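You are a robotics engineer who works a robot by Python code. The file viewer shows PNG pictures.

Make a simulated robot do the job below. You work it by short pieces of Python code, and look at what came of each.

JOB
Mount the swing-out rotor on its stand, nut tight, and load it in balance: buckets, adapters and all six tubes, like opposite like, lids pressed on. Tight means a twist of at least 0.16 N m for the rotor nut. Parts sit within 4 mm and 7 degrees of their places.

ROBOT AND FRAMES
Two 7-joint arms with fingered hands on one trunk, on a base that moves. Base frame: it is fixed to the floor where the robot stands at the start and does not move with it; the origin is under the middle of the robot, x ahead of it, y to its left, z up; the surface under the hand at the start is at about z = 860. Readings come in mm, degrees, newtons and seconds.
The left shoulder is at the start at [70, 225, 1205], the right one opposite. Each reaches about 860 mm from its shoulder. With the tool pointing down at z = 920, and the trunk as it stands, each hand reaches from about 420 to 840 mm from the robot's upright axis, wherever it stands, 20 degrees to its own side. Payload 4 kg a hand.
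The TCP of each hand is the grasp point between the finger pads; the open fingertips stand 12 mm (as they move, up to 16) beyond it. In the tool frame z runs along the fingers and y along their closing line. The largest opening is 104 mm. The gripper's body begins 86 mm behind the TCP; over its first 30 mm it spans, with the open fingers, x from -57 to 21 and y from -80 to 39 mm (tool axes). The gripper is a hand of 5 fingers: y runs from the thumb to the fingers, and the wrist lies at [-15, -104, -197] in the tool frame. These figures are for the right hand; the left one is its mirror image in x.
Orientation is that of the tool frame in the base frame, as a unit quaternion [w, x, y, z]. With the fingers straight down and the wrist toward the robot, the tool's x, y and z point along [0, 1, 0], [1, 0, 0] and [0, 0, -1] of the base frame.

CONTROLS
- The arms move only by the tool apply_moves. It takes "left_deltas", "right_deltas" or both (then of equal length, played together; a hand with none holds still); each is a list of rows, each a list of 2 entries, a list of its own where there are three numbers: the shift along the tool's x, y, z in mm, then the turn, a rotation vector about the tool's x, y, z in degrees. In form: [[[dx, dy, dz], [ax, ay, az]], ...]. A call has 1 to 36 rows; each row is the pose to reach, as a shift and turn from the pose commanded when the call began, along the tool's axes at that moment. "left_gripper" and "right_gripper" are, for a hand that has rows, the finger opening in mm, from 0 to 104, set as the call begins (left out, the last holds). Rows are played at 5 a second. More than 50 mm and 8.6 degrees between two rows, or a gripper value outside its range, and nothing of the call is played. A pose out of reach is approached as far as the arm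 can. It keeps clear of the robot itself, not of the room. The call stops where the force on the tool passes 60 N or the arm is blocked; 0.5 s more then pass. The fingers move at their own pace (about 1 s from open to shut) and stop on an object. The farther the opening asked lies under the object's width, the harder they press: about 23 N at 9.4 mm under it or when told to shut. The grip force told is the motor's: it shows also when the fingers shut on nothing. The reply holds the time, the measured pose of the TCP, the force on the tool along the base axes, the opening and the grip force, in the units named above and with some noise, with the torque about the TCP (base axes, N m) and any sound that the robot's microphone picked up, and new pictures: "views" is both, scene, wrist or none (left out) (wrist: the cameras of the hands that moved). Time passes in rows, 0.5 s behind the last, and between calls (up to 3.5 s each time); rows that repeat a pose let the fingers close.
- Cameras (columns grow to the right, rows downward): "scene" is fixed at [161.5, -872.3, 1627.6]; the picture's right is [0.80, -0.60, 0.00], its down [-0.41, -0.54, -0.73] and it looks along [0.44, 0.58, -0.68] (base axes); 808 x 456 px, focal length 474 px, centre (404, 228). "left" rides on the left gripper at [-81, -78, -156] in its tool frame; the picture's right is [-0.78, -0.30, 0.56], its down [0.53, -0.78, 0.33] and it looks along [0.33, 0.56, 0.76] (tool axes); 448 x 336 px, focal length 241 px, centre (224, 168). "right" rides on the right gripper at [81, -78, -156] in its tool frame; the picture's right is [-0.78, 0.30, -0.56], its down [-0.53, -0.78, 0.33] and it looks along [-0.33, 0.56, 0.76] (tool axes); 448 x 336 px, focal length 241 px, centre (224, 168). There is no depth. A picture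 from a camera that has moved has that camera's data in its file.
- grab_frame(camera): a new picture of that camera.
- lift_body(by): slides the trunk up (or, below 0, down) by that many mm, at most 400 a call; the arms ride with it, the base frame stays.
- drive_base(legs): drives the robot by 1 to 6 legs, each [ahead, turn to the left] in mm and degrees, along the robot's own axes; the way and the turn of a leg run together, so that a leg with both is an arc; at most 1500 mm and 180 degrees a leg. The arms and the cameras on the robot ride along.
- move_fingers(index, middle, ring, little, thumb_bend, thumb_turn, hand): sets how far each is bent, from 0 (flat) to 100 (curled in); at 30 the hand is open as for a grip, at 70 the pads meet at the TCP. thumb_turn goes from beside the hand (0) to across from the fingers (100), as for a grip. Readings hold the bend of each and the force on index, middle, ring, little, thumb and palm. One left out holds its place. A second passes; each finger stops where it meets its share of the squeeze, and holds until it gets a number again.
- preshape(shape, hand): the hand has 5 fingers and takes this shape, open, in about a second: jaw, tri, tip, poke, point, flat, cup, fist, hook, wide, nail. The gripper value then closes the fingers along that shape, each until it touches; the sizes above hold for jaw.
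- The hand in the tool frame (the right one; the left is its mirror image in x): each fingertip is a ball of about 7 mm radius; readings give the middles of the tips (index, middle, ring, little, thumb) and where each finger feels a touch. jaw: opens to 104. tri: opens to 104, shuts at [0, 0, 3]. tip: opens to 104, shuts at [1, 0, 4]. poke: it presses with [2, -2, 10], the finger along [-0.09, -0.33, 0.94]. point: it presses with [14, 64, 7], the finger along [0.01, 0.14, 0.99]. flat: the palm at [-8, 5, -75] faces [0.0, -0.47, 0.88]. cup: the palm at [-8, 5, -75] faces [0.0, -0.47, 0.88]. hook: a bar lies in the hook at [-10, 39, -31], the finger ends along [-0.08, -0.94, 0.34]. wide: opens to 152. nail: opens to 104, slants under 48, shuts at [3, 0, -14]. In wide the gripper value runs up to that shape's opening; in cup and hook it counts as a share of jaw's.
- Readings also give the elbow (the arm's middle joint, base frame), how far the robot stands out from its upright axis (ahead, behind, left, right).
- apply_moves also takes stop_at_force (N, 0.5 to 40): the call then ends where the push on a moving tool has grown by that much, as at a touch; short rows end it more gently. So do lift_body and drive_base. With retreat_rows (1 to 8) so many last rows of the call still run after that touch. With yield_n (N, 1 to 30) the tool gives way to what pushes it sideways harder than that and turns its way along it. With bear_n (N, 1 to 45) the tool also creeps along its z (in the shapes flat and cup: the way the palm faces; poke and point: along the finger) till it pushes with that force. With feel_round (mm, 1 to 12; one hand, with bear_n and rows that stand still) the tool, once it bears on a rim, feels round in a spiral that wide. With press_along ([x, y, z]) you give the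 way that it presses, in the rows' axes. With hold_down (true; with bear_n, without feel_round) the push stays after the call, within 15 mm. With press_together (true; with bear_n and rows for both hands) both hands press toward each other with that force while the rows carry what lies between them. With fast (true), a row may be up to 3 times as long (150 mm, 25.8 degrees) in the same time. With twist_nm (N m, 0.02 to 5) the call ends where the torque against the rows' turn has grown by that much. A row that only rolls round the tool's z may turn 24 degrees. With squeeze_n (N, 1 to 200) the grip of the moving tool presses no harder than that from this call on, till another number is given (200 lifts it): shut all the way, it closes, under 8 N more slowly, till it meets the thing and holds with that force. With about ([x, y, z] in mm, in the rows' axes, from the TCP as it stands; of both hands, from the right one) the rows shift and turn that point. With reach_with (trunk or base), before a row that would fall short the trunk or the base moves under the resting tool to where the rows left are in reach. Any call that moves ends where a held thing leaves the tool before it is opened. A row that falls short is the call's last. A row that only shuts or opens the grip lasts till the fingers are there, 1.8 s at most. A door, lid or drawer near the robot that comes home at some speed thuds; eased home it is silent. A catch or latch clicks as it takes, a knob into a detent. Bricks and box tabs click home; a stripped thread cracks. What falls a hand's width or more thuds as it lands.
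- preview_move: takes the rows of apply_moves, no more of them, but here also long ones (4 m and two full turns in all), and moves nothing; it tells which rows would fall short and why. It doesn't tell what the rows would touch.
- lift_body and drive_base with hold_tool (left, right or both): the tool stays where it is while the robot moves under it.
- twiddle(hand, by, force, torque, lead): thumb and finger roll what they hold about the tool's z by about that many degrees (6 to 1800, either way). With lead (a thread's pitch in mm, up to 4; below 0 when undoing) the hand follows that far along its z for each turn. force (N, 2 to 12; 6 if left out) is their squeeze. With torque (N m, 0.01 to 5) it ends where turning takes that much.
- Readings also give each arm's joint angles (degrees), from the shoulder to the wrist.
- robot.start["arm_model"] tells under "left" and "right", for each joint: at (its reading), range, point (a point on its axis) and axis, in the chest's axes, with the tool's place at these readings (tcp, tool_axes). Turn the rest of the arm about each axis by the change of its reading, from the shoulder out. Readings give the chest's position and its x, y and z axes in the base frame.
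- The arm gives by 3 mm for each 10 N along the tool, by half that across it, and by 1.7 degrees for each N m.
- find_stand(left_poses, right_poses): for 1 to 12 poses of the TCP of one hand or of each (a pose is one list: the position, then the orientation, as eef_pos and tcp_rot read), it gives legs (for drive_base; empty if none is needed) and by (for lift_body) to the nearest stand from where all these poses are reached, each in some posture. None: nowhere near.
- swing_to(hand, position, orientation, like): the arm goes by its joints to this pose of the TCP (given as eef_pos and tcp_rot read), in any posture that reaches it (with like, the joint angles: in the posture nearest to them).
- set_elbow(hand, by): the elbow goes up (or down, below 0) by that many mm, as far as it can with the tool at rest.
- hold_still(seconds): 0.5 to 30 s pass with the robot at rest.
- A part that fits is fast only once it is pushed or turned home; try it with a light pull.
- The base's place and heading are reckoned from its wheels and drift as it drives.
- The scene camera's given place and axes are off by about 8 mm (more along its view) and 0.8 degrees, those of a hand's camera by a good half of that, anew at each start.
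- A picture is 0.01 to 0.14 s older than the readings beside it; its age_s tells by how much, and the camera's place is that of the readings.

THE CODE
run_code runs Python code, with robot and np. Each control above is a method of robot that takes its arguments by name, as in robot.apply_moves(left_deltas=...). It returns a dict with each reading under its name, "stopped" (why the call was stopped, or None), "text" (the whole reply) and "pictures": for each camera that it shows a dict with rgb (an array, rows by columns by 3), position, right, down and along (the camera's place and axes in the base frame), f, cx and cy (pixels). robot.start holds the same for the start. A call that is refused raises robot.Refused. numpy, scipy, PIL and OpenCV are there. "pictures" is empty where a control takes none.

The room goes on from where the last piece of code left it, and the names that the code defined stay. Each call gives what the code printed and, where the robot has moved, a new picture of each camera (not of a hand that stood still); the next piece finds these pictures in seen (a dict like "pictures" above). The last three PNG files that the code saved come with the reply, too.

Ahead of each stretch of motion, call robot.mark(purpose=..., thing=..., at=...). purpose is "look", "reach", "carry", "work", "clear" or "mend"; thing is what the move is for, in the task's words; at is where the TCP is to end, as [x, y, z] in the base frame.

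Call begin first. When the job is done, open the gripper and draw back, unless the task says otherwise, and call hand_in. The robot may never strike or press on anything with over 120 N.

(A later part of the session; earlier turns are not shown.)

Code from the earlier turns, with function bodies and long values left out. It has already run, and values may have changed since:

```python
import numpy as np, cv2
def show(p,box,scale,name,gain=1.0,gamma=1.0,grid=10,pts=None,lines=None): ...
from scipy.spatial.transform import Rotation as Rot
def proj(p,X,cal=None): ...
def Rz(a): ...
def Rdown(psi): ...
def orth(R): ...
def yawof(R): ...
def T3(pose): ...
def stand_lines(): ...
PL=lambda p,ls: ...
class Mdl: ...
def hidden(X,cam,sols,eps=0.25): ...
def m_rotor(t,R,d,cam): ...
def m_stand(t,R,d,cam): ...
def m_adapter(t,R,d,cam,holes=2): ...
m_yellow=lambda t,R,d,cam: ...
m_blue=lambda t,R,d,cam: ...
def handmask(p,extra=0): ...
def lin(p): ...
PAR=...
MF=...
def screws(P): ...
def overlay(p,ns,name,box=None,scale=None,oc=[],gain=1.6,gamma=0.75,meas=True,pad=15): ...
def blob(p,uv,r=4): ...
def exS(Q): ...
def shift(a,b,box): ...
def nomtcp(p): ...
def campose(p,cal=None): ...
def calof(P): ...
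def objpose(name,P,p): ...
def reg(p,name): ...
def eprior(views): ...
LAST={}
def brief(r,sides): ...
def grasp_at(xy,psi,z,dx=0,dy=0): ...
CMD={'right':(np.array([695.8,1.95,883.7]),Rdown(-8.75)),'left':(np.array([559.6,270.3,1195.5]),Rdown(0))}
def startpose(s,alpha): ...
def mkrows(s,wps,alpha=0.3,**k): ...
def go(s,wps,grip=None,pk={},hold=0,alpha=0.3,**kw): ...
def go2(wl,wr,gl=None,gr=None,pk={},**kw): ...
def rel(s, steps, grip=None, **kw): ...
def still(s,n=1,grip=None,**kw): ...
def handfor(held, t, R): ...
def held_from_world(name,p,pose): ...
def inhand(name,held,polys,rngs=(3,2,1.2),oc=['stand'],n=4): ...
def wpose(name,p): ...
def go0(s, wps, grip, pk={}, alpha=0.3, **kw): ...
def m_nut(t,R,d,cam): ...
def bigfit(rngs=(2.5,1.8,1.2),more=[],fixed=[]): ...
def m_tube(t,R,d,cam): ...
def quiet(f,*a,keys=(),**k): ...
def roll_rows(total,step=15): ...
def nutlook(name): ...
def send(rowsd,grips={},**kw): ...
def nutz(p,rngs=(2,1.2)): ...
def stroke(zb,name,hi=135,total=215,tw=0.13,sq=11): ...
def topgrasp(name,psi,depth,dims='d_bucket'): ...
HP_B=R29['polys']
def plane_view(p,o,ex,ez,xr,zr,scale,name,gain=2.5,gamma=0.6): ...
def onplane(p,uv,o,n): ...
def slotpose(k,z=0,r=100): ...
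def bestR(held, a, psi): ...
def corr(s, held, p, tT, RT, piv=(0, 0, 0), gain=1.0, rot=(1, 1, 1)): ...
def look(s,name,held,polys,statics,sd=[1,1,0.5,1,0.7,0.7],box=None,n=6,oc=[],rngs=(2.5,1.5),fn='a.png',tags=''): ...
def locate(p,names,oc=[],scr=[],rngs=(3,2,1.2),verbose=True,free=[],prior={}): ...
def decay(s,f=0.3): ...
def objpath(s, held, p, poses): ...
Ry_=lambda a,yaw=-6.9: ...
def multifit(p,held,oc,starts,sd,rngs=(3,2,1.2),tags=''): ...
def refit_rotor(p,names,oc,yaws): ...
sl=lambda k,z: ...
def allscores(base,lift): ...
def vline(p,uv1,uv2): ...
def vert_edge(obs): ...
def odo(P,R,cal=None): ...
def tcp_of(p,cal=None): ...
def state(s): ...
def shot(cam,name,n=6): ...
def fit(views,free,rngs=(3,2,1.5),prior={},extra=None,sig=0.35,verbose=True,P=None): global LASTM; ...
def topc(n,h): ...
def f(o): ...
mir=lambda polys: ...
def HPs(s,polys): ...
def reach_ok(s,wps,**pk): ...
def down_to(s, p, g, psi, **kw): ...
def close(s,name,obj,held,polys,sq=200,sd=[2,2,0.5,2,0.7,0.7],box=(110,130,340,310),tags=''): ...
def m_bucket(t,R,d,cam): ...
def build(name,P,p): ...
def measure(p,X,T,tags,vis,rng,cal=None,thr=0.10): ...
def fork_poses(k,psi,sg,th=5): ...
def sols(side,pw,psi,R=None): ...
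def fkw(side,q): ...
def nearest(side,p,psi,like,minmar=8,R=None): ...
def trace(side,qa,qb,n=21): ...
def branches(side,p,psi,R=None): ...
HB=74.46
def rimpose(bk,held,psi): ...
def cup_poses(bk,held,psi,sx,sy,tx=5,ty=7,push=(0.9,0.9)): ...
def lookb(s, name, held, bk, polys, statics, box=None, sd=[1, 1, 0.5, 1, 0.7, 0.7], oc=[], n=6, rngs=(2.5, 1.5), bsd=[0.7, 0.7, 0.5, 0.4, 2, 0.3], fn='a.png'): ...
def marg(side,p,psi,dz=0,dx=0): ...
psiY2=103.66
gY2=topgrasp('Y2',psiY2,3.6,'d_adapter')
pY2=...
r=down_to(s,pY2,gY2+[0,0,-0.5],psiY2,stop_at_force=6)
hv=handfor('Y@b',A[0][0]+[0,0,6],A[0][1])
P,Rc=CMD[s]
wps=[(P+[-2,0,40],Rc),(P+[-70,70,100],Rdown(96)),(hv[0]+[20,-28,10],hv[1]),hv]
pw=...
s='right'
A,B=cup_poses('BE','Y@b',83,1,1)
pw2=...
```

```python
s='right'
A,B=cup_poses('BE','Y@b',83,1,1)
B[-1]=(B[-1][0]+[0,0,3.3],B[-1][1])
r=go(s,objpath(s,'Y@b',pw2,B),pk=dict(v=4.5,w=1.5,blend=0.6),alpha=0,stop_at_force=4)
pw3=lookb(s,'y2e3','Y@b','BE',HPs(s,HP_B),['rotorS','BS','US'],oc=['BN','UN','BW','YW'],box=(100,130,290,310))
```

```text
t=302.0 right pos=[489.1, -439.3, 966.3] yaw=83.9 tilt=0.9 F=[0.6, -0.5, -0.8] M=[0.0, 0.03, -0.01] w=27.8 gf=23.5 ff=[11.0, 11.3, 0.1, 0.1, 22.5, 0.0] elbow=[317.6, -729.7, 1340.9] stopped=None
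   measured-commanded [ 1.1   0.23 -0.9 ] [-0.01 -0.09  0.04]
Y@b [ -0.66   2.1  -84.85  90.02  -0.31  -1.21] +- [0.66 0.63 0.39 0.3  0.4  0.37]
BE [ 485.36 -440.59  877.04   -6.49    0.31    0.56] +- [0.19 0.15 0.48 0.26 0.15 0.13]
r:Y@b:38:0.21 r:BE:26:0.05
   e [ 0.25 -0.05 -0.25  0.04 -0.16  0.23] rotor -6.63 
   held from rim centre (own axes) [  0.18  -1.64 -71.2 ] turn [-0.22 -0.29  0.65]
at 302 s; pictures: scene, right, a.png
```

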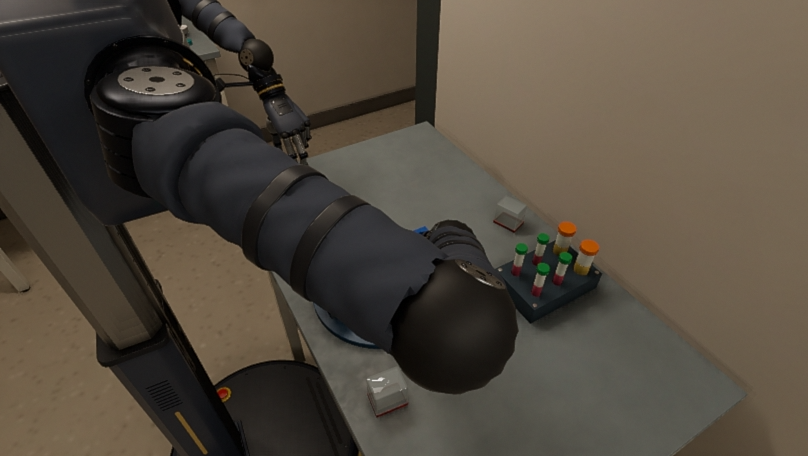

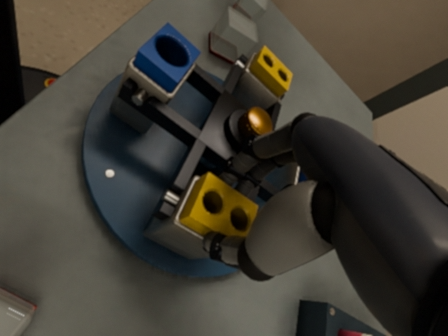

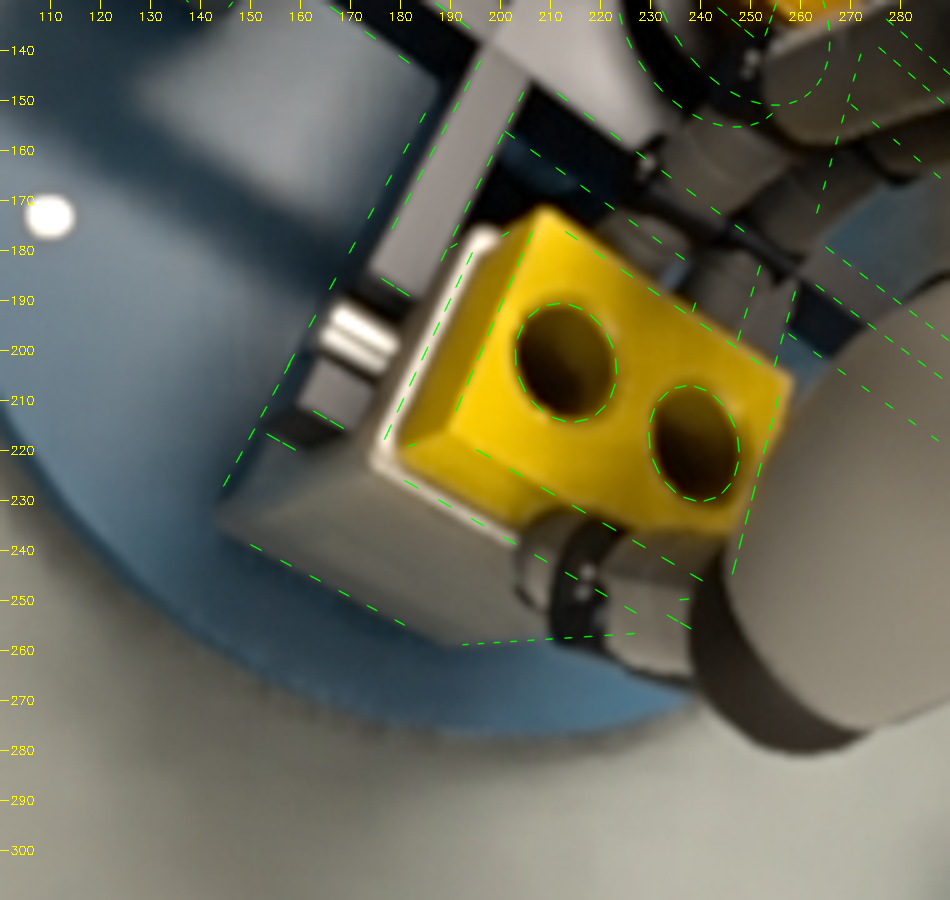

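```python
s='right'
P,Rc=CMD[s]
psiO=30; gO=grasp_at(PAR['O1'],psiO,PAR['O1'][2]-1.8,dy=1.0); print(gO)
wps=[(np.array([680,-480,1042.]),Rdown(56)),(gO+[0,0,52],Rdown(psiO))]
ok=reach_ok(s,[(P+[0,0,50],Rdown(83))]+wps+[(gO,Rdown(psiO))],w=8.4); print(ok)
if ok:
    robot.mark(purpose='clear',thing='yellow adapter',at=[float(x) for x in P+[0,0,48]])
    go0(s,[(P+[0,0,48],Rdown(83))],54,alpha=0)
    PAR['YE']=np.array([*(T3(PAR['BE'])[0][:2]),880.5,PAR['BE'][3],0,0])
    p=shot(s,'afterY2',6); p['polys']=HPs(s,HP_B)
    locate(p,['rotorS','BS','US'],oc=['BE','BN','YE','UN','BW','YW'],verbose=False)
    fit([(p,['YE','BE'],['rotorS'])],['YE','BE'],prior={k:(None,np.array([1,1,1,1,2,0.5])) for k in ('YE','BE')},rngs=(2.5,1.5)); print(PAR['rotorS'])
    overlay(p,['BE','YE','rotorS','BS','US','YW','BW'],'a.png',box=(70,40,280,300),scale=3.5)
    robot.mark(purpose='reach',thing='tube',at=[float(x) for x in gO])
    go(s,wps,pk=dict(blend=60))
    p=shot(s,'o1a',6); p['polys']=HPs(s,HP_B)
    locate(p,['O1','O2','G1','G2','G3','G4']); overlay(p,['O1','O2','G1','G2','G3','G4'],'b.png',box=(60,150,300,336),scale=4.5); pO=p; print(LAST['r']['right_joint angles'],LAST['r']['chest position'])
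```

```text
[ 842.24 -509.93  974.86]
True
t=304.3 right pos=[488.5, -438.8, 1014.4] yaw=83.0 tilt=0.2 F=[-0.1, 0.2, -0.4] M=[0.01, 0.0, 0.02] w=53.8 gf=0.1 ff=[0.0, 0.1, 0.0, 0.0, 0.0, 0.1] elbow=[294.9, -738.0, 1361.2] stopped=None
   measured-commanded [ 0.45 -0.25 -0.22] [-0.04  0.08  0.02]
YE [ 485.84 -439.98  881.14   -6.59    0.73   -0.11] +- [0.59 0.8  0.55 0.29 0.5  0.32]
BE [ 484.77 -440.53  876.71   -6.39    0.23    0.87] +- [0.37 0.18 0.88 0.3  0.15 0.22]
r:YE:53:0.39 r:BE:33:0.04
[ 498.8  -341.3   922.9    -6.81    0.      0.  ]
t=307.0 right pos=[844.0, -505.9, 1028.1] yaw=30.3 tilt=0.2 F=[0.0, 0.3, -1.1] M=[-0.03, -0.03, -0.02] w=54.0 gf=0.1 ff=[0.0, 0.1, 0.1, 0.0, 0.0, 0.0] elbow=[473.0, -615.6, 1342.3] stopped=None
   measured-commanded [-0.65  2.54  1.25] [-0.01  0.13  0.21]
e_o1a [-0.58 -0.51  0.06  0.05 -0.    0.09] +- [0.1  0.12 0.19 0.08 0.08 0.05]
r:O1:52:0.15 r:O2:36:0.16 r:G1:21:0.46 r:G2:47:0.24 r:G4:25:0.35
[83.0, 30.8, -109.8, 54.2, 118.3, -33.5, -30.4] [186.1, -182.1, 1384.8]
at 307 s; pictures: scene, right, a.png, b.png
```

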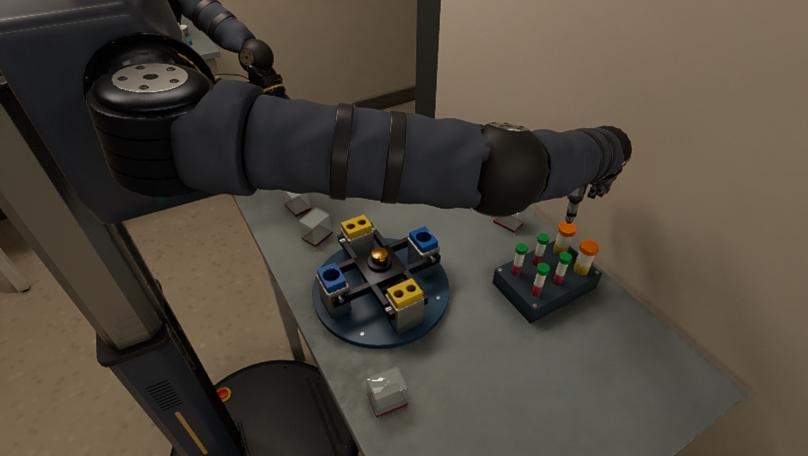

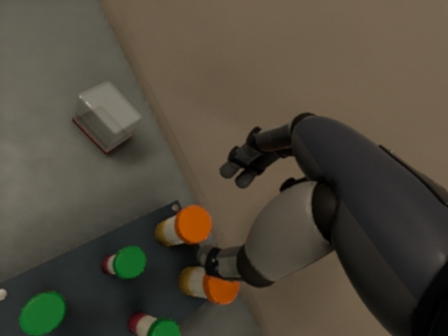

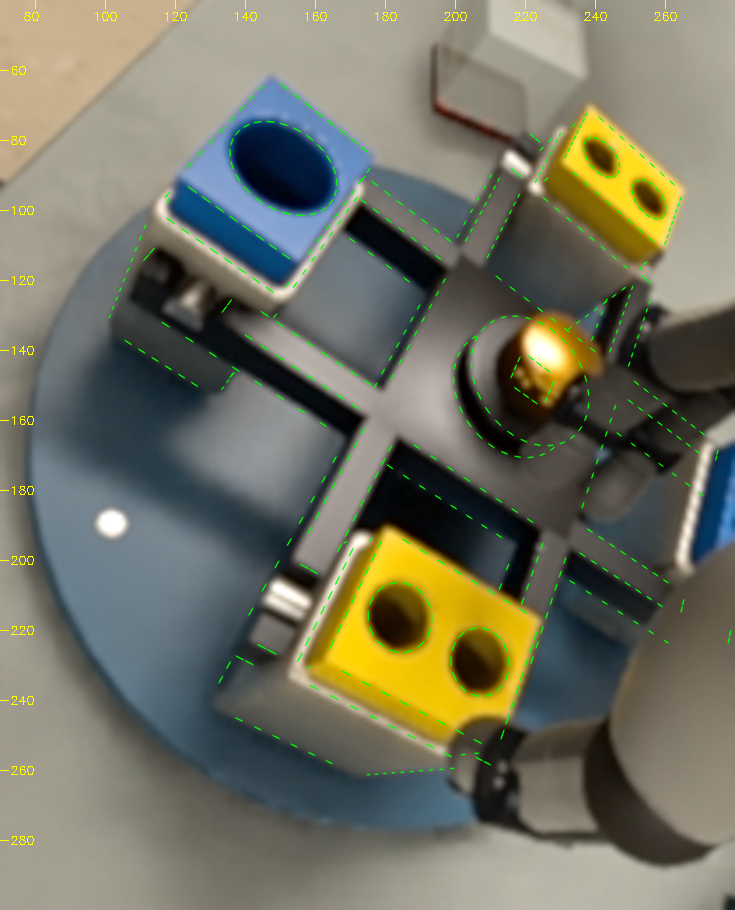

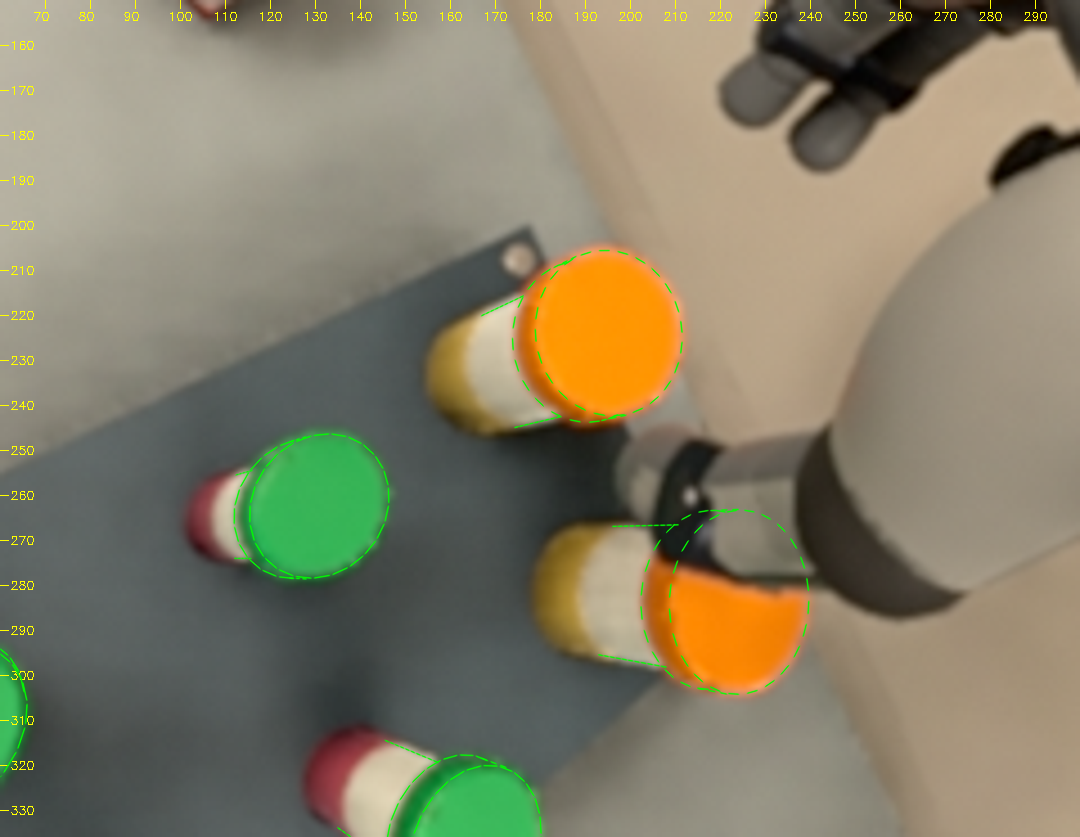

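```python
s='right'
def down2(s,p,g,psi,k=0.5,v=16,**kw):
    # picture-based offset in full, the arm's own lag only in part (it fades in the next move)
    Pm,Rm=tcp_of(p); Pn=state(s)[0]; P,R=CMD[s]
    return go(s,[(g-(Pm-Pn)-k*(Pn-P),orth(Rdown(psi)))],pk=dict(v=v),alpha=0,**kw)
r=down2(s,pO,gO,psiO,stop_at_force=4)
if r['stopped'] is None:
    pc=close(s,'o1c','O1','O@a',HP_B,sq=16,sd=[2,2,0.7,0.1,1.5,1.5])
```

```text
t=309.6 right pos=[844.9, -511.0, 972.8] yaw=30.3 tilt=0.1 F=[-0.1, -0.3, 0.0] M=[0.01, -0.01, -0.01] w=54.0 gf=0.1 ff=[0.1, 0.1, 0.0, 0.1, 0.0, 0.0] elbow=[481.5, -596.0, 1293.4] stopped=None
   measured-commanded [-0.16 -1.66 -1.48] [-0.07 -0.    0.25]
t=311.3 right pos=[844.9, -510.9, 972.8] yaw=30.3 tilt=0.1 F=[-0.5, 1.1, -0.2] M=[0.02, 0.05, -0.01] w=26.5 gf=11.4 ff=[6.1, 4.8, 0.1, 0.0, 10.8, 0.0] elbow=[479.0, -596.1, 1296.9] stopped=None
   measured-commanded [-0.14 -1.59 -1.47] [-0.07 -0.01  0.26]
[[8.3, 15.3, 4.4], [-7.0, 13.1, 4.5], None, None, [0.8, -17.8, 3.0]] [[8.7, 18.5, 3.6], [-7.7, 17.7, 4.3], [-25.8, -7.1, -58.4], [-35.9, -8.2, -64.0], [0.3, -22.6, 2.7]]
[ -0.48   2.41   3.96 -30.26  -0.44  -0.78]
O@a [ -1.16   2.28   3.51 -30.26  -0.74  -0.66] +- [0.2  0.18 0.39 0.1  0.17 0.43]
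r:O@a:54:0.15
at 311 s; pictures: scene, right, a.png
```

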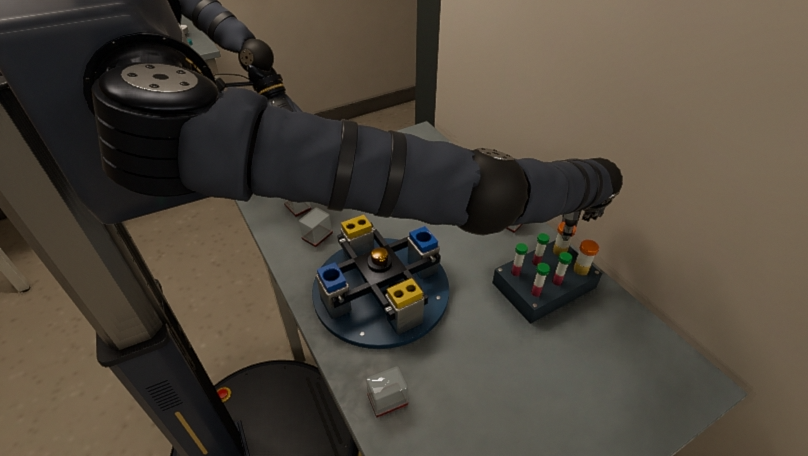

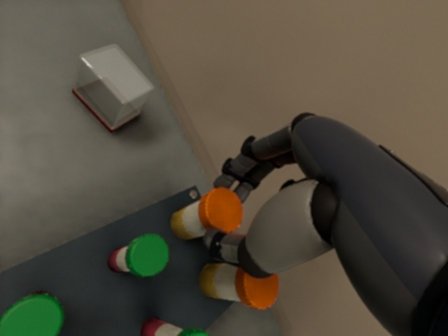

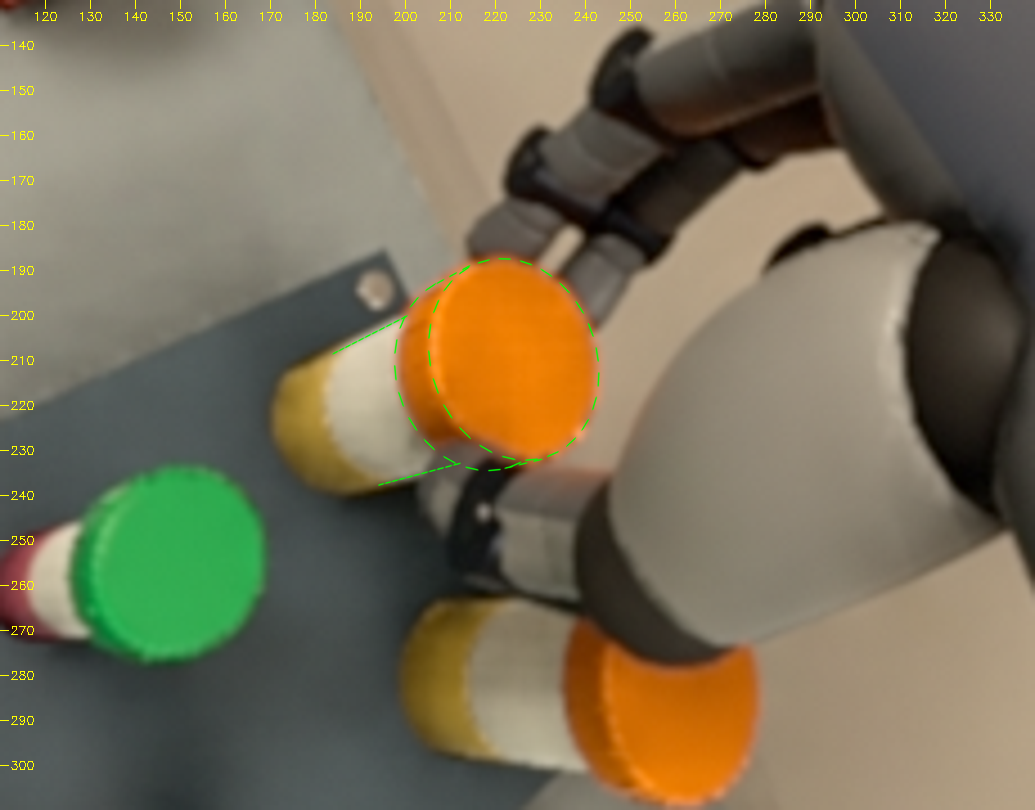

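```python
s='right'
P,Rc=CMD[s]
robot.mark(purpose='carry',thing='tube',at=[float(PAR['US'][0]),float(PAR['US'][1]),995.])
r=go(s,[(P+[0,0,50],Rc),(P+[-6,2,128],Rdown(33))],pk=dict(v=24,blend=20),alpha=0)
p=shot(s,'o1l',6); p['polys']=HPs(s,HP_B); pl=p
print(r.get('right_touch'))
fit([(p,['O@a'])],['O@a'],prior={'O@a':(None,np.array([2,2,1,0.1,3,3]))},rngs=(4,3,2,1.2))
overlay(p,['O@a'],'a.png',box=(130,160,260,270),scale=8)
ps=shot('scene','sc_o1',4); pp=proj(ps,wpose('O@a',p)[0][None])[0]; print(pp)
show(ps,(int(pp[0])-50,int(pp[1])-20,int(pp[0])+40,int(pp[1])+80),9,'b.png',gain=1.6,gamma=0.75)
```

```text
t=313.3 right pos=[841.2, -507.3, 1100.5] yaw=33.0 tilt=0.1 F=[0.3, -0.4, -0.8] M=[-0.02, 0.0, -0.01] w=25.3 gf=15.8 ff=[9.4, 7.0, 0.1, 0.0, 15.8, 0.0] elbow=[468.2, -632.0, 1384.0] stopped=None
   measured-commanded [ 1.48  0.99 -1.05] [-0.01 -0.22 -0.07]
[[8.3, 15.2, 4.9], [-6.7, 12.8, 5.0], None, None, [0.6, -18.0, 3.1]]
O@a [ -1.86   2.15   3.79 -30.26  -0.22  -1.13] +- [0.23 0.21 0.44 0.1  0.19 0.48]
r:O@a:51:0.13
[580.67 176.13]
at 313 s; pictures: scene, right, a.png, b.png
```

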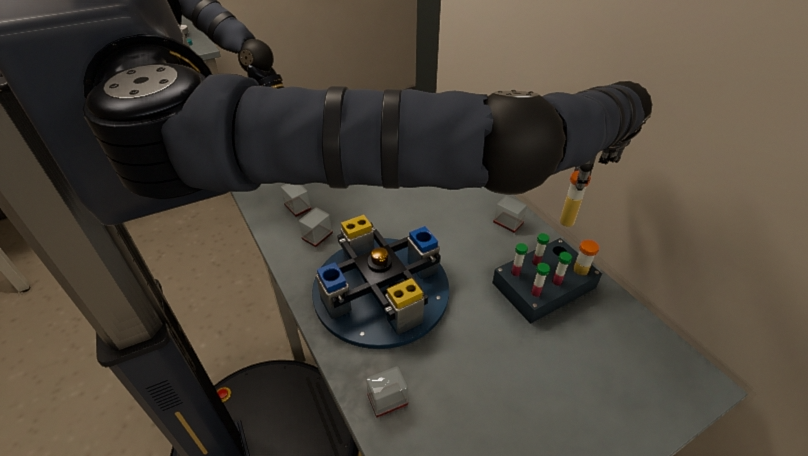

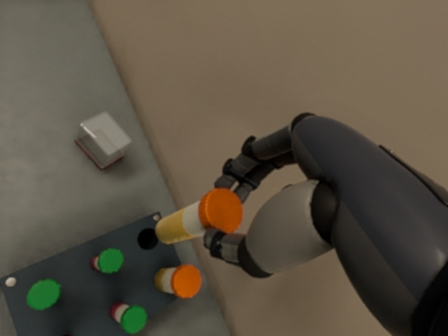

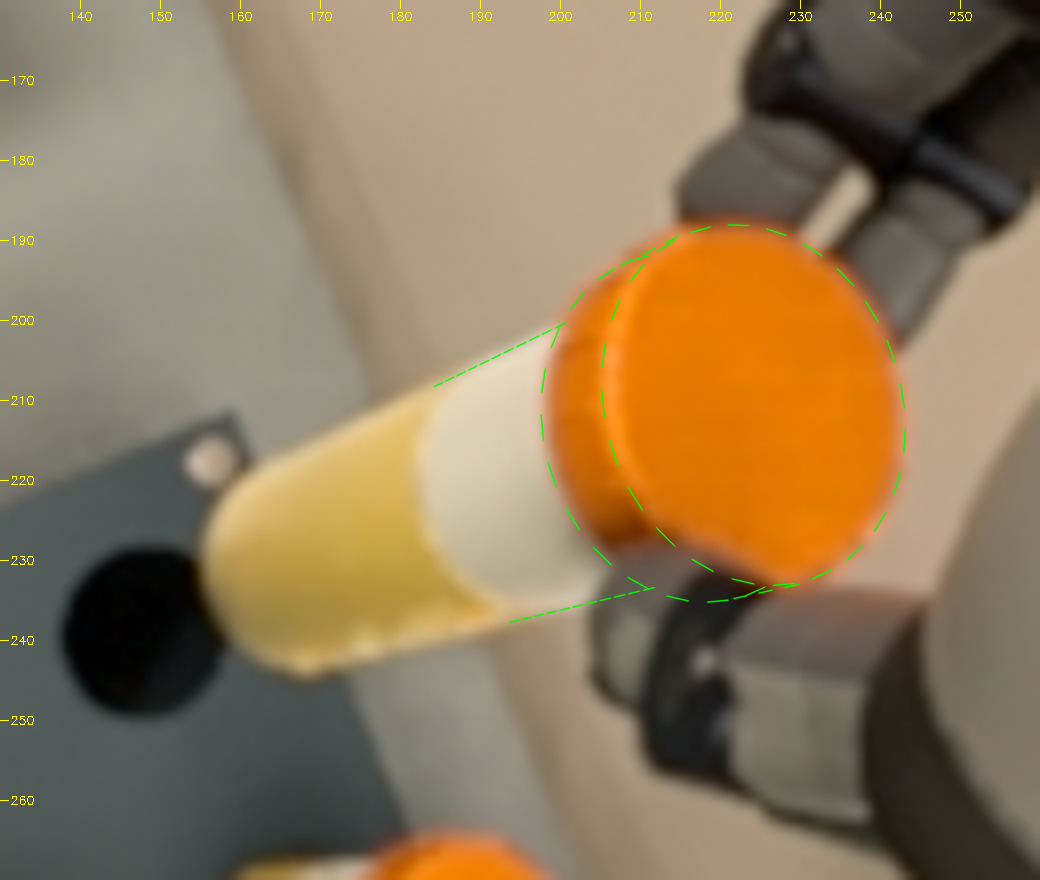

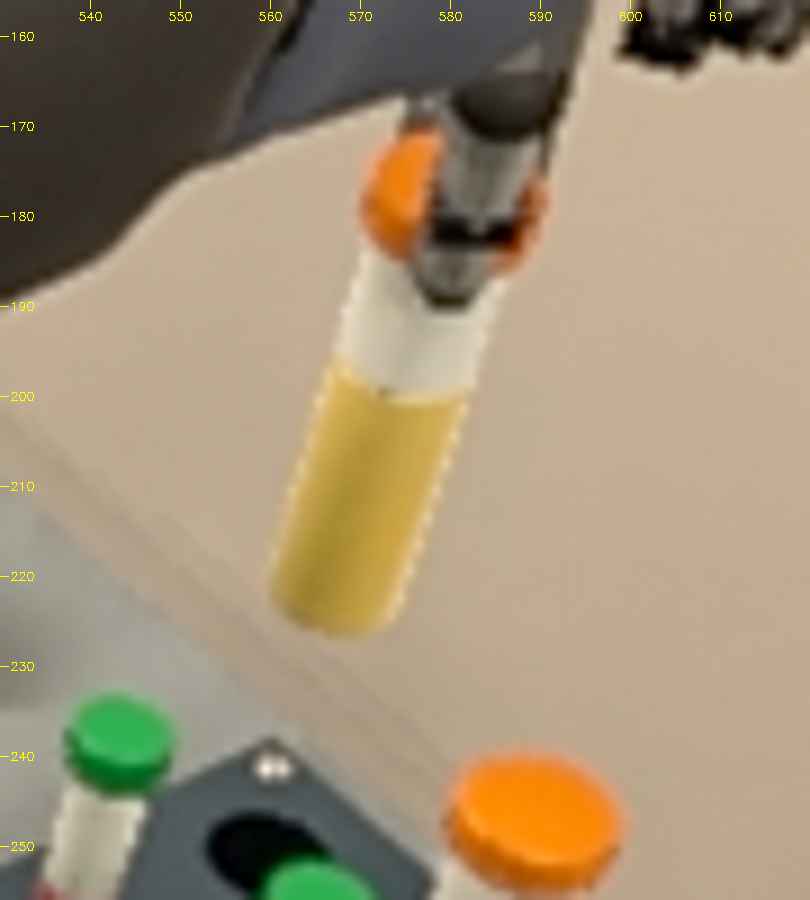

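```python
def m_tubeF(t,R,d,cam):
    rc,hc,rb,L=d; m=Mdl(t,R); m.circ((0,0,-0.2),rc-0.2,24,'top'); m.circ((0,0,-hc),rc,24,'cb'); m.sil((0,0),rc,-hc,0,cam,3,'cs'); m.sil((0,0),rb,-L,-hc,cam,22,'bs')
    m.circ((0,0,-L),rb-0.2,28,'end')
    m.cyl((0,0),rc,-hc,0); m.cyl((0,0),rb-0.1,-L,-hc+1); return m
MF['P']=(m_tubeF,'d_orangeF'); MF['H']=(m_tubeF,'d_greenF')
PAR['d_orangeF']=np.array([16.98,11.53,14.28,110.]); PAR['d_greenF']=np.array([11.2,11.22,8.22,115.])
PAR['P@a']=PAR['O@a'].copy()
fit([(pl,['P@a'])],['P@a',('d_orangeF',[3])],prior={'P@a':(None,np.array([2,2,1,0.1,3,3]))},rngs=(4,3,2,1.2))
overlay(pl,['P@a'],'a.png',box=(130,160,260,270),scale=8)
t,e=wpose('P@a',pl); PAR['Ptmp']=np.array([*t,*e])
overlay(ps,['Ptmp'],'b.png',box=(540,160,610,240),scale=10)
L0=PAR['d_orangeF'][3]
fit([(ps,['Ptmp:bs,end'])],[('d_orangeF',[3])],rngs=(2,1.2)); print(L0,PAR['d_orangeF'])
```

```text
P@a [ -2.01   2.28   4.12 -30.26  -0.01  -0.37] +- [0.22 0.2  0.42 0.1  0.11 0.31]
d_orangeF [ 16.98  11.53  14.28 111.74] +- [1.61]
r:P@a:86:0.08
d_orangeF [ 16.98  11.53  14.28 113.83] +- [0.42]
s:Ptmp:57:0.28
111.73734468233566 [ 16.98  11.53  14.28 113.83]
at 313 s; pictures: a.png, b.png
```

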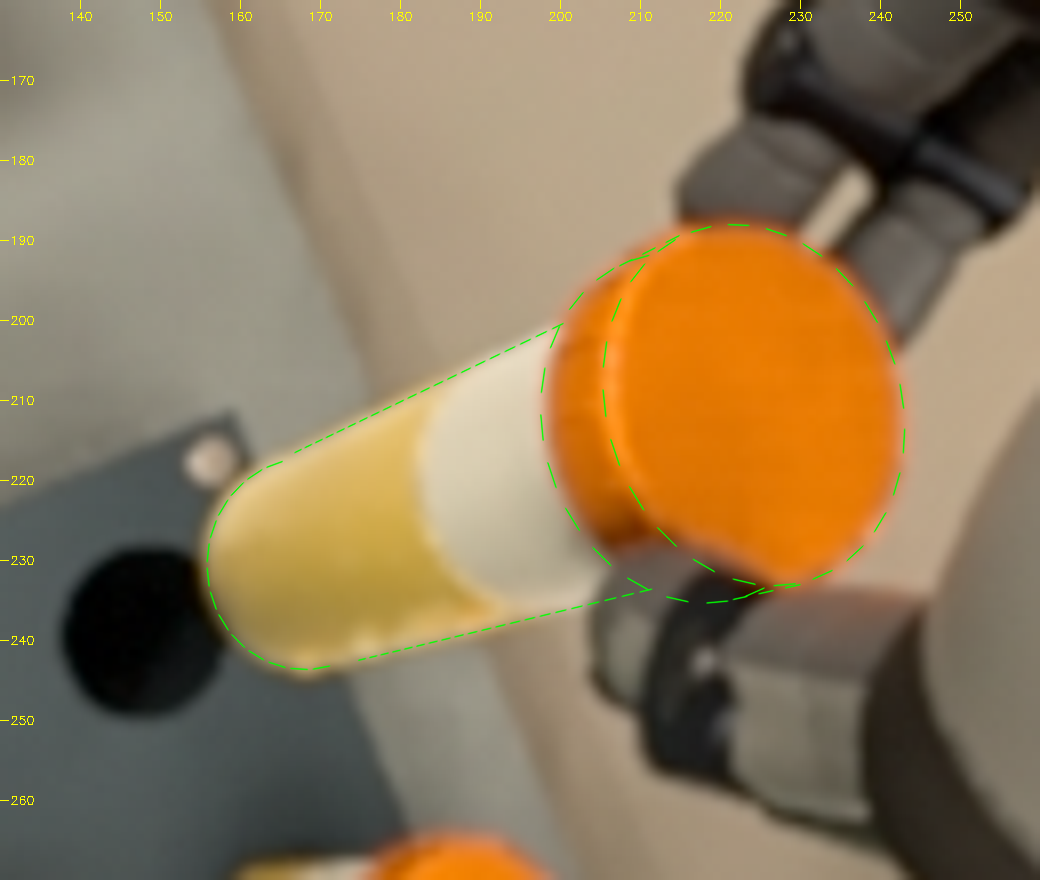

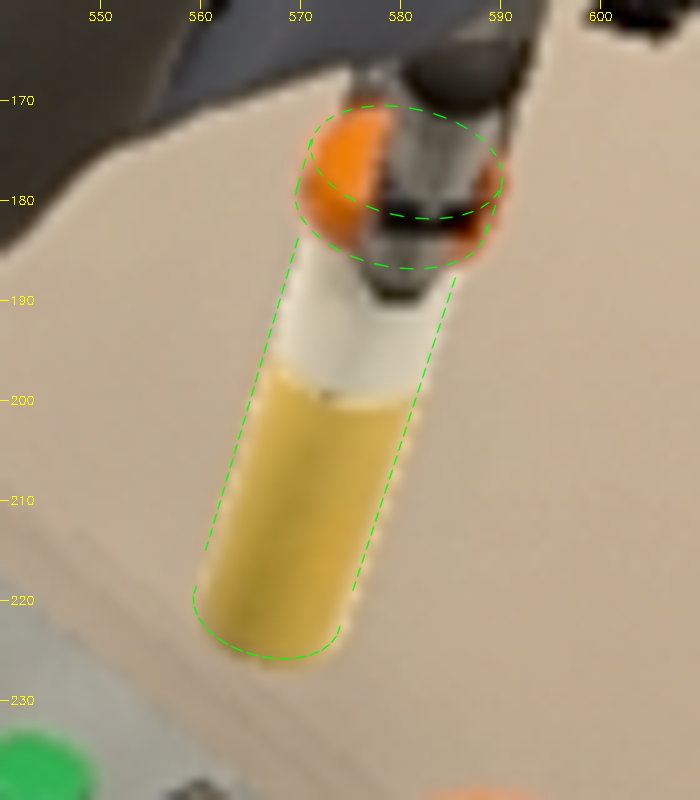

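```python
PAR['d_orangeF'][3]=112.
HA=87.39
def holepos(ad,j=0):
    t,R=T3(PAR[ad]); return t+R@[j*PAR['d_adapter'][4]/2,0,HA]
def tubeL(held): return PAR[MF[held[0]][1]][3]
def tube_pose(held,c,psi,u,off,z,tl):
    # end of the tube at c+off*u+z, leaning tl toward u; spin kept so that the hand's yaw is psi
    ax=np.cross([0,0,1.],u); R=Rot.from_rotvec(ax*np.radians(tl)).as_matrix()@Rz(psi+PAR[held][3])
    return c+off*u+[0,0,z]+R@[0,0,tubeL(held)],R
def camdir(s,psi):
    u=Rdown(psi)@[81 if s=='right' else -81,-78,0]; return u/np.linalg.norm(u)
def tube_poses(held,c,psi,u,th,seat=-88,o0=-1.2,push=0.6,z0=0.8):
    f=lambda off,z,k:tube_pose(held,c,psi,u,off,z,th*k)
    return [f(o0,6,1),f(o0,z0,1)],[f(o0*0.6,-0.2,1),f(push,-0.8,1),f(push-0.2,-4,0.6),f(0.1,-12,0.1),f(0,-20,0),f(0,seat,0)]
def lookt(s,name,held,ad,j,u,statics,oc=[],box=None,sd=[1,1,0.5,0.05,1,1],n=6,asd=[0.6,0.6,0.3,0.4,0.6,0.3],fn='a.png',rngs=(3,2,1.2),tags=''):
    p=shot(s,name,n); p['polys']=HPs(s,HP_B)
    base=[x.split(':')[0] for x in statics]
    locate(p,statics,[held,ad]+oc,verbose=False)
    fit([(p,[held+tags],base+oc+[ad])],[held],prior={held:(None,np.array(sd,float))},rngs=rngs,verbose=False)
    fit([(p,[held+tags,ad+':top,hole'],base+oc)],[held,ad],prior={held:(None,np.array(sd,float)),ad:(None,np.array(asd,float))},rngs=(2,1.2))
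    t,R=objpose(held,PAR,p); tip=t-R@[0,0,tubeL(held)]; d=tip-holepos(ad,j); v=np.cross([0,0,1.],u)
    print('   e',PAR[p['drift']],'rotor',PAR['rotorS'][3].round(2),'\n   end from hole: along %.2f across %.2f up %.2f; lean along %.1f across %.1f'%(d@u,d@v,d[2],np.degrees(R[:,2]@u),np.degrees(R[:,2]@v)))
    if box: overlay(p,[held,ad]+base,fn,box=box,scale=min(1000/(box[2]-box[0]),900/(box[3]-box[1])),oc=oc)
    return p
def objpath2(s,held,p,poses,k=0.5):
    # as objpath, but the arm's own lag after a long move is only partly made up for
    Pn=state(s)[0]; P,R=CMD[s]
    return [(a+(1-k)*(Pn-P),b) for a,b in objpath(s,held,p,poses)]
s='right'; psiS=125; u=camdir(s,psiS); print(u)
for k in ('US','UN','YW','YE'): PAR[k][2]=880.5
A,B=tube_poses('P@a',holepos('US'),psiS,u,6)
hv=handfor('P@a',A[0][0]+[0,0,6],A[0][1]); print(hv[0],yawof(hv[1]))
wps=[(np.array([600,-410,1104.]),Rdown(82)),(hv[0]+[35,-10,10],hv[1]),hv]
if reach_ok(s,wps+[handfor('P@a',*B[-1])],w=8.4,v=48):
    go(s,wps)
    pw=lookt(s,'o1s','P@a','US',0,u,['rotorS','BS','BW','YW'],oc=['BN','UN','BE','YE'],box=(90,150,270,300))
    print(LAST['r']['right_joint angles'])
```

```text
[-0.19 -0.98  0.  ]
[ 398.45 -337.13 1087.47] 125.13385768906909
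t=316.9 right pos=[398.8, -336.6, 1090.3] yaw=125.2 tilt=5.6 F=[0.3, 0.1, -0.6] M=[-0.02, 0.03, 0.01] w=25.3 gf=15.7 ff=[9.5, 6.9, 0.0, 0.0, 15.8, 0.0] elbow=[367.2, -710.5, 1369.7] stopped=None
   measured-commanded [-0.82  1.39  1.4 ] [ 0.03 -0.13  0.07]
P@a [ -1.2    1.91   3.16 -30.26  -0.09  -0.15] +- [0.2  0.19 0.35 0.05 0.09 0.12]
US [ 400.35 -330.09  880.66   82.53   -0.07    0.1 ] +- [0.5  0.4  0.29 0.34 0.33 0.24]
r:P@a:77:0.29 r:US:34:0.49
   e [ 0.35  0.45 -0.19  0.04 -0.04 -0.05] rotor -6.98 
   end from hole: along -2.74 across -1.69 up 12.98; lean along 5.9 across -0.2
[89.0, 56.6, -113.0, 137.4, 109.6, -50.5, -71.4]
at 317 s; pictures: scene, right, a.png
```

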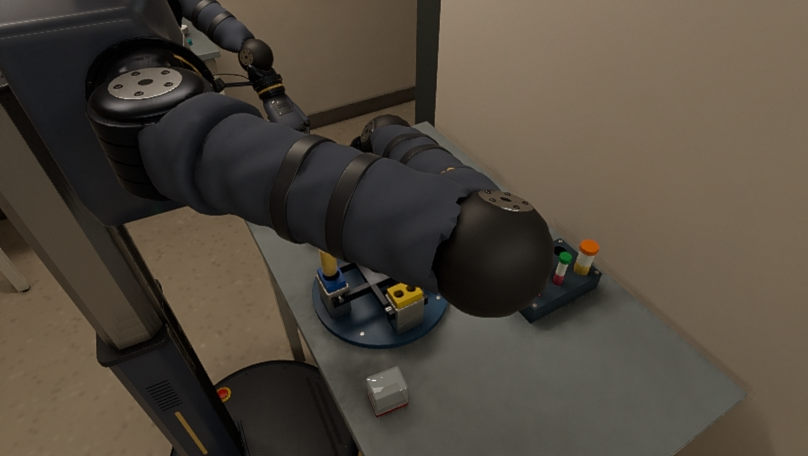

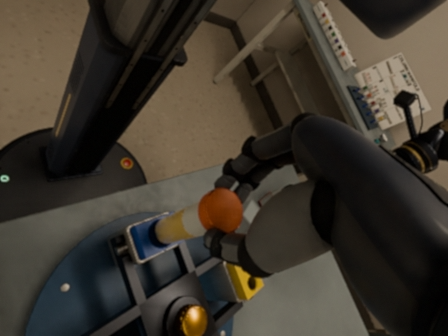

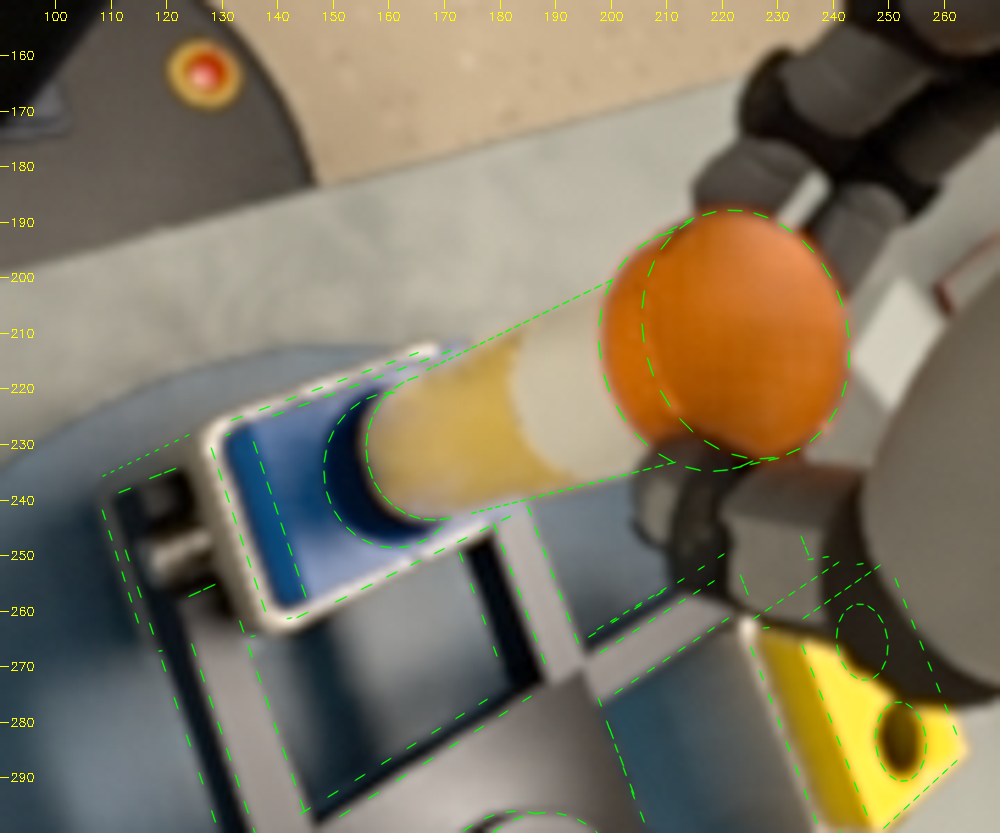

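```python
s='right'
A,B=tube_poses('P@a',holepos('US'),psiS,u,6,z0=1.5)
go(s,objpath2(s,'P@a',pw,A),pk=dict(v=5,w=2,blend=2),alpha=0,stop_at_force=2.5)
pw2=lookt(s,'o1s2','P@a','US',0,u,['rotorS','BS','BW','YW'],oc=['BN','UN','BE','YE'],box=(120,200,200,270),n=10)
show(pw2,(120,200,200,270),12,'b.png',gain=1.6,gamma=0.75)
```

```text
t=318.2 right pos=[402.4, -338.8, 1078.1] yaw=125.1 tilt=5.8 F=[0.3, -0.2, -0.5] M=[-0.02, 0.0, 0.0] w=25.3 gf=16.0 ff=[9.3, 6.8, 0.1, 0.0, 15.7, 0.0] elbow=[362.3, -710.3, 1363.3] stopped=None
   measured-commanded [ 0.8  -0.7   0.71] [-0.01 -0.24 -0.09]
P@a [ -1.13   1.81   2.78 -30.26  -0.18  -0.68] +- [0.19 0.18 0.34 0.05 0.1  0.21]
US [ 400.57 -329.55  880.85   82.44    0.01    0.33] +- [0.49 0.41 0.29 0.31 0.33 0.23]
r:P@a:71:0.22 r:US:29:0.26
   e [ 0.06  0.79 -0.32  0.02 -0.03  0.04] rotor -7.06 
   end from hole: along -0.54 across 1.04 up 0.94; lean along 6.5 across -0.1
at 318 s; pictures: scene, right, a.png, b.png
```

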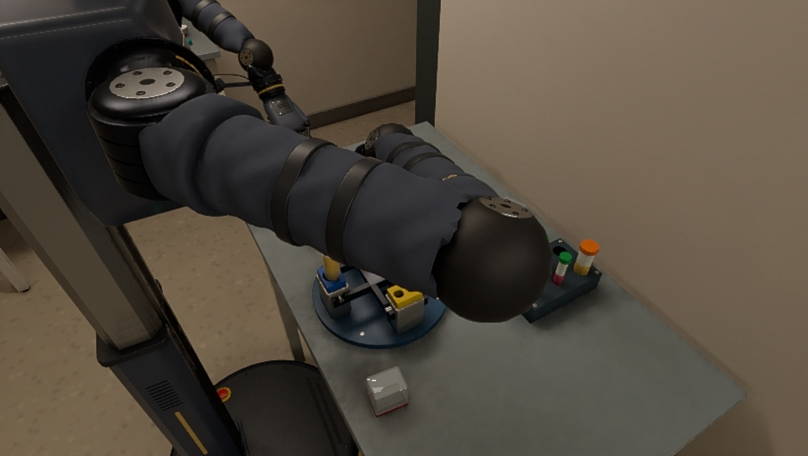

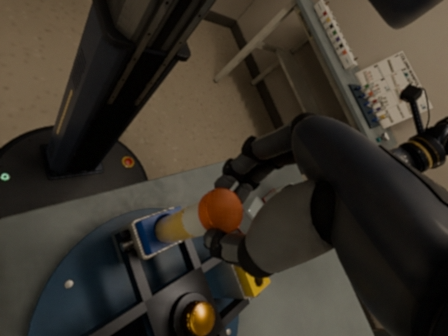

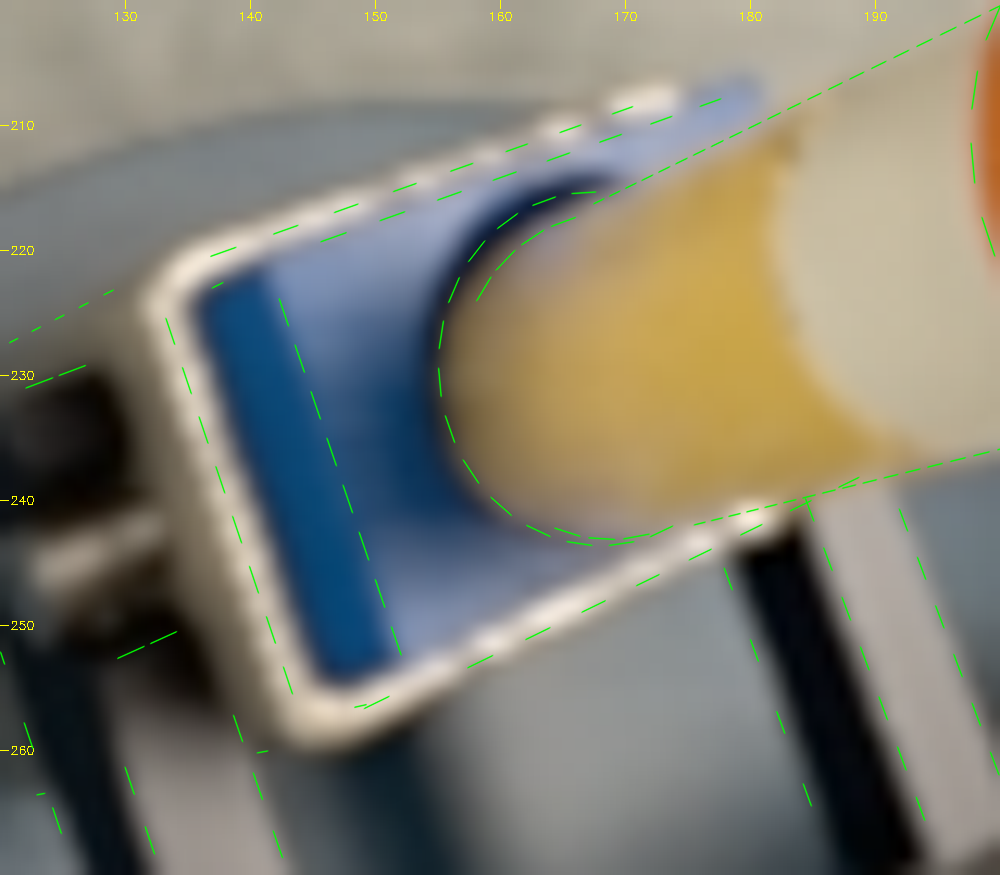

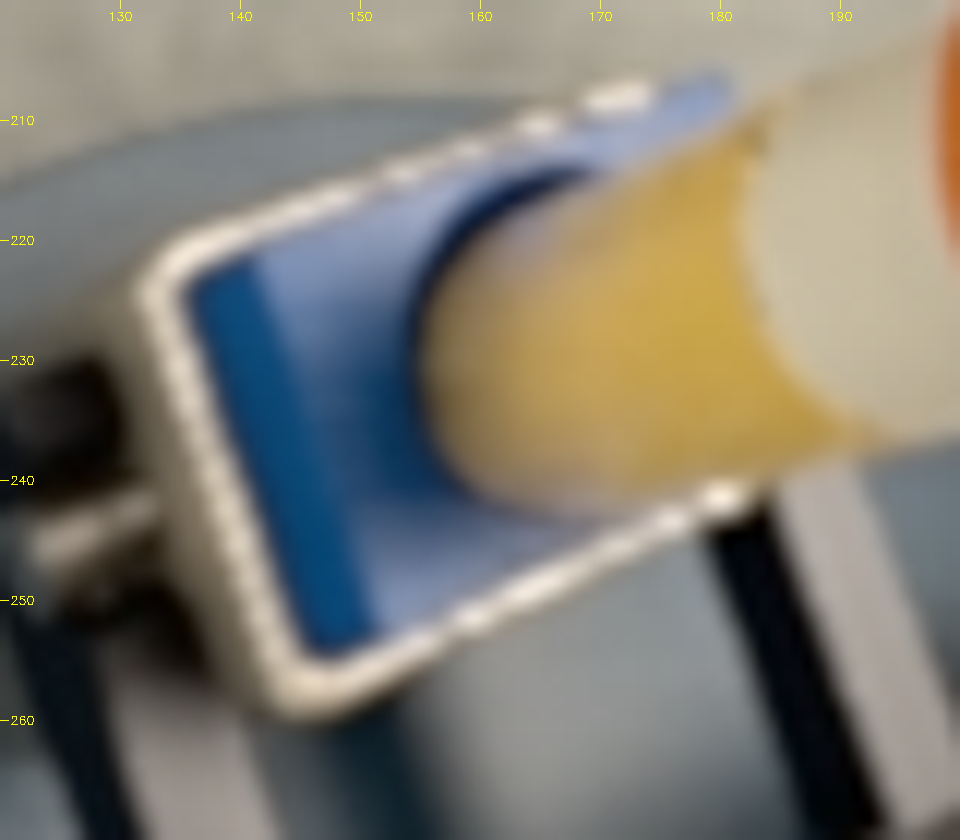

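```python
U0=PAR['US'].copy(); d0=PAR['d_adapter'].copy()
for p in (pw,pw2):
    PAR['US']=U0+[-1,0,0,0,0,0]; PAR['BS'][0]=398.8
    fit([(p,['US:top,hole','BS'],['P@a','rotorS'])],['US','BS'],prior={'US':(None,np.array([1.5,1.5,0.3,0.4,0.3,0.3])),'BS':(None,np.array([1.5,1.5,0.3,0.4,0.6,0.3]))},rngs=(2,1.5,1.2))
    print(holepos('US'), T3(PAR['BS'])[0]+T3(PAR['BS'])[1]@[0,0,HB])
overlay(pw2,['US','BS','P@a'],'a.png',box=(120,200,200,270),scale=12,oc=['rotorS'])
overlay(pw,['US','BS','P@a'],'b.png',box=(120,200,200,270),scale=12,oc=['rotorS'])
```

```text
US [ 400.38 -330.4   880.97   82.46    0.      0.34] +- [0.45 0.5  0.3  0.33 0.28 0.28]
BS [ 398.97 -329.71  876.85   82.68    0.45    0.18] +- [0.3  0.2  0.3  0.28 0.25 0.14]
r:US:34:0.40 r:BS:35:0.07
[ 400.45 -329.88  968.35] [ 399.58 -329.56  951.31]
US [ 398.33 -329.63  880.96   82.4    -0.06    0.36] +- [0.45 0.5  0.29 0.34 0.28 0.28]
BS [ 398.95 -329.4   876.86   82.68    0.42    0.04] +- [0.28 0.2  0.29 0.26 0.24 0.14]
r:US:30:0.32 r:BS:42:0.06
[ 398.31 -329.07  968.35] [ 399.5  -329.41  951.32]
at 318 s; pictures: a.png, b.png
```

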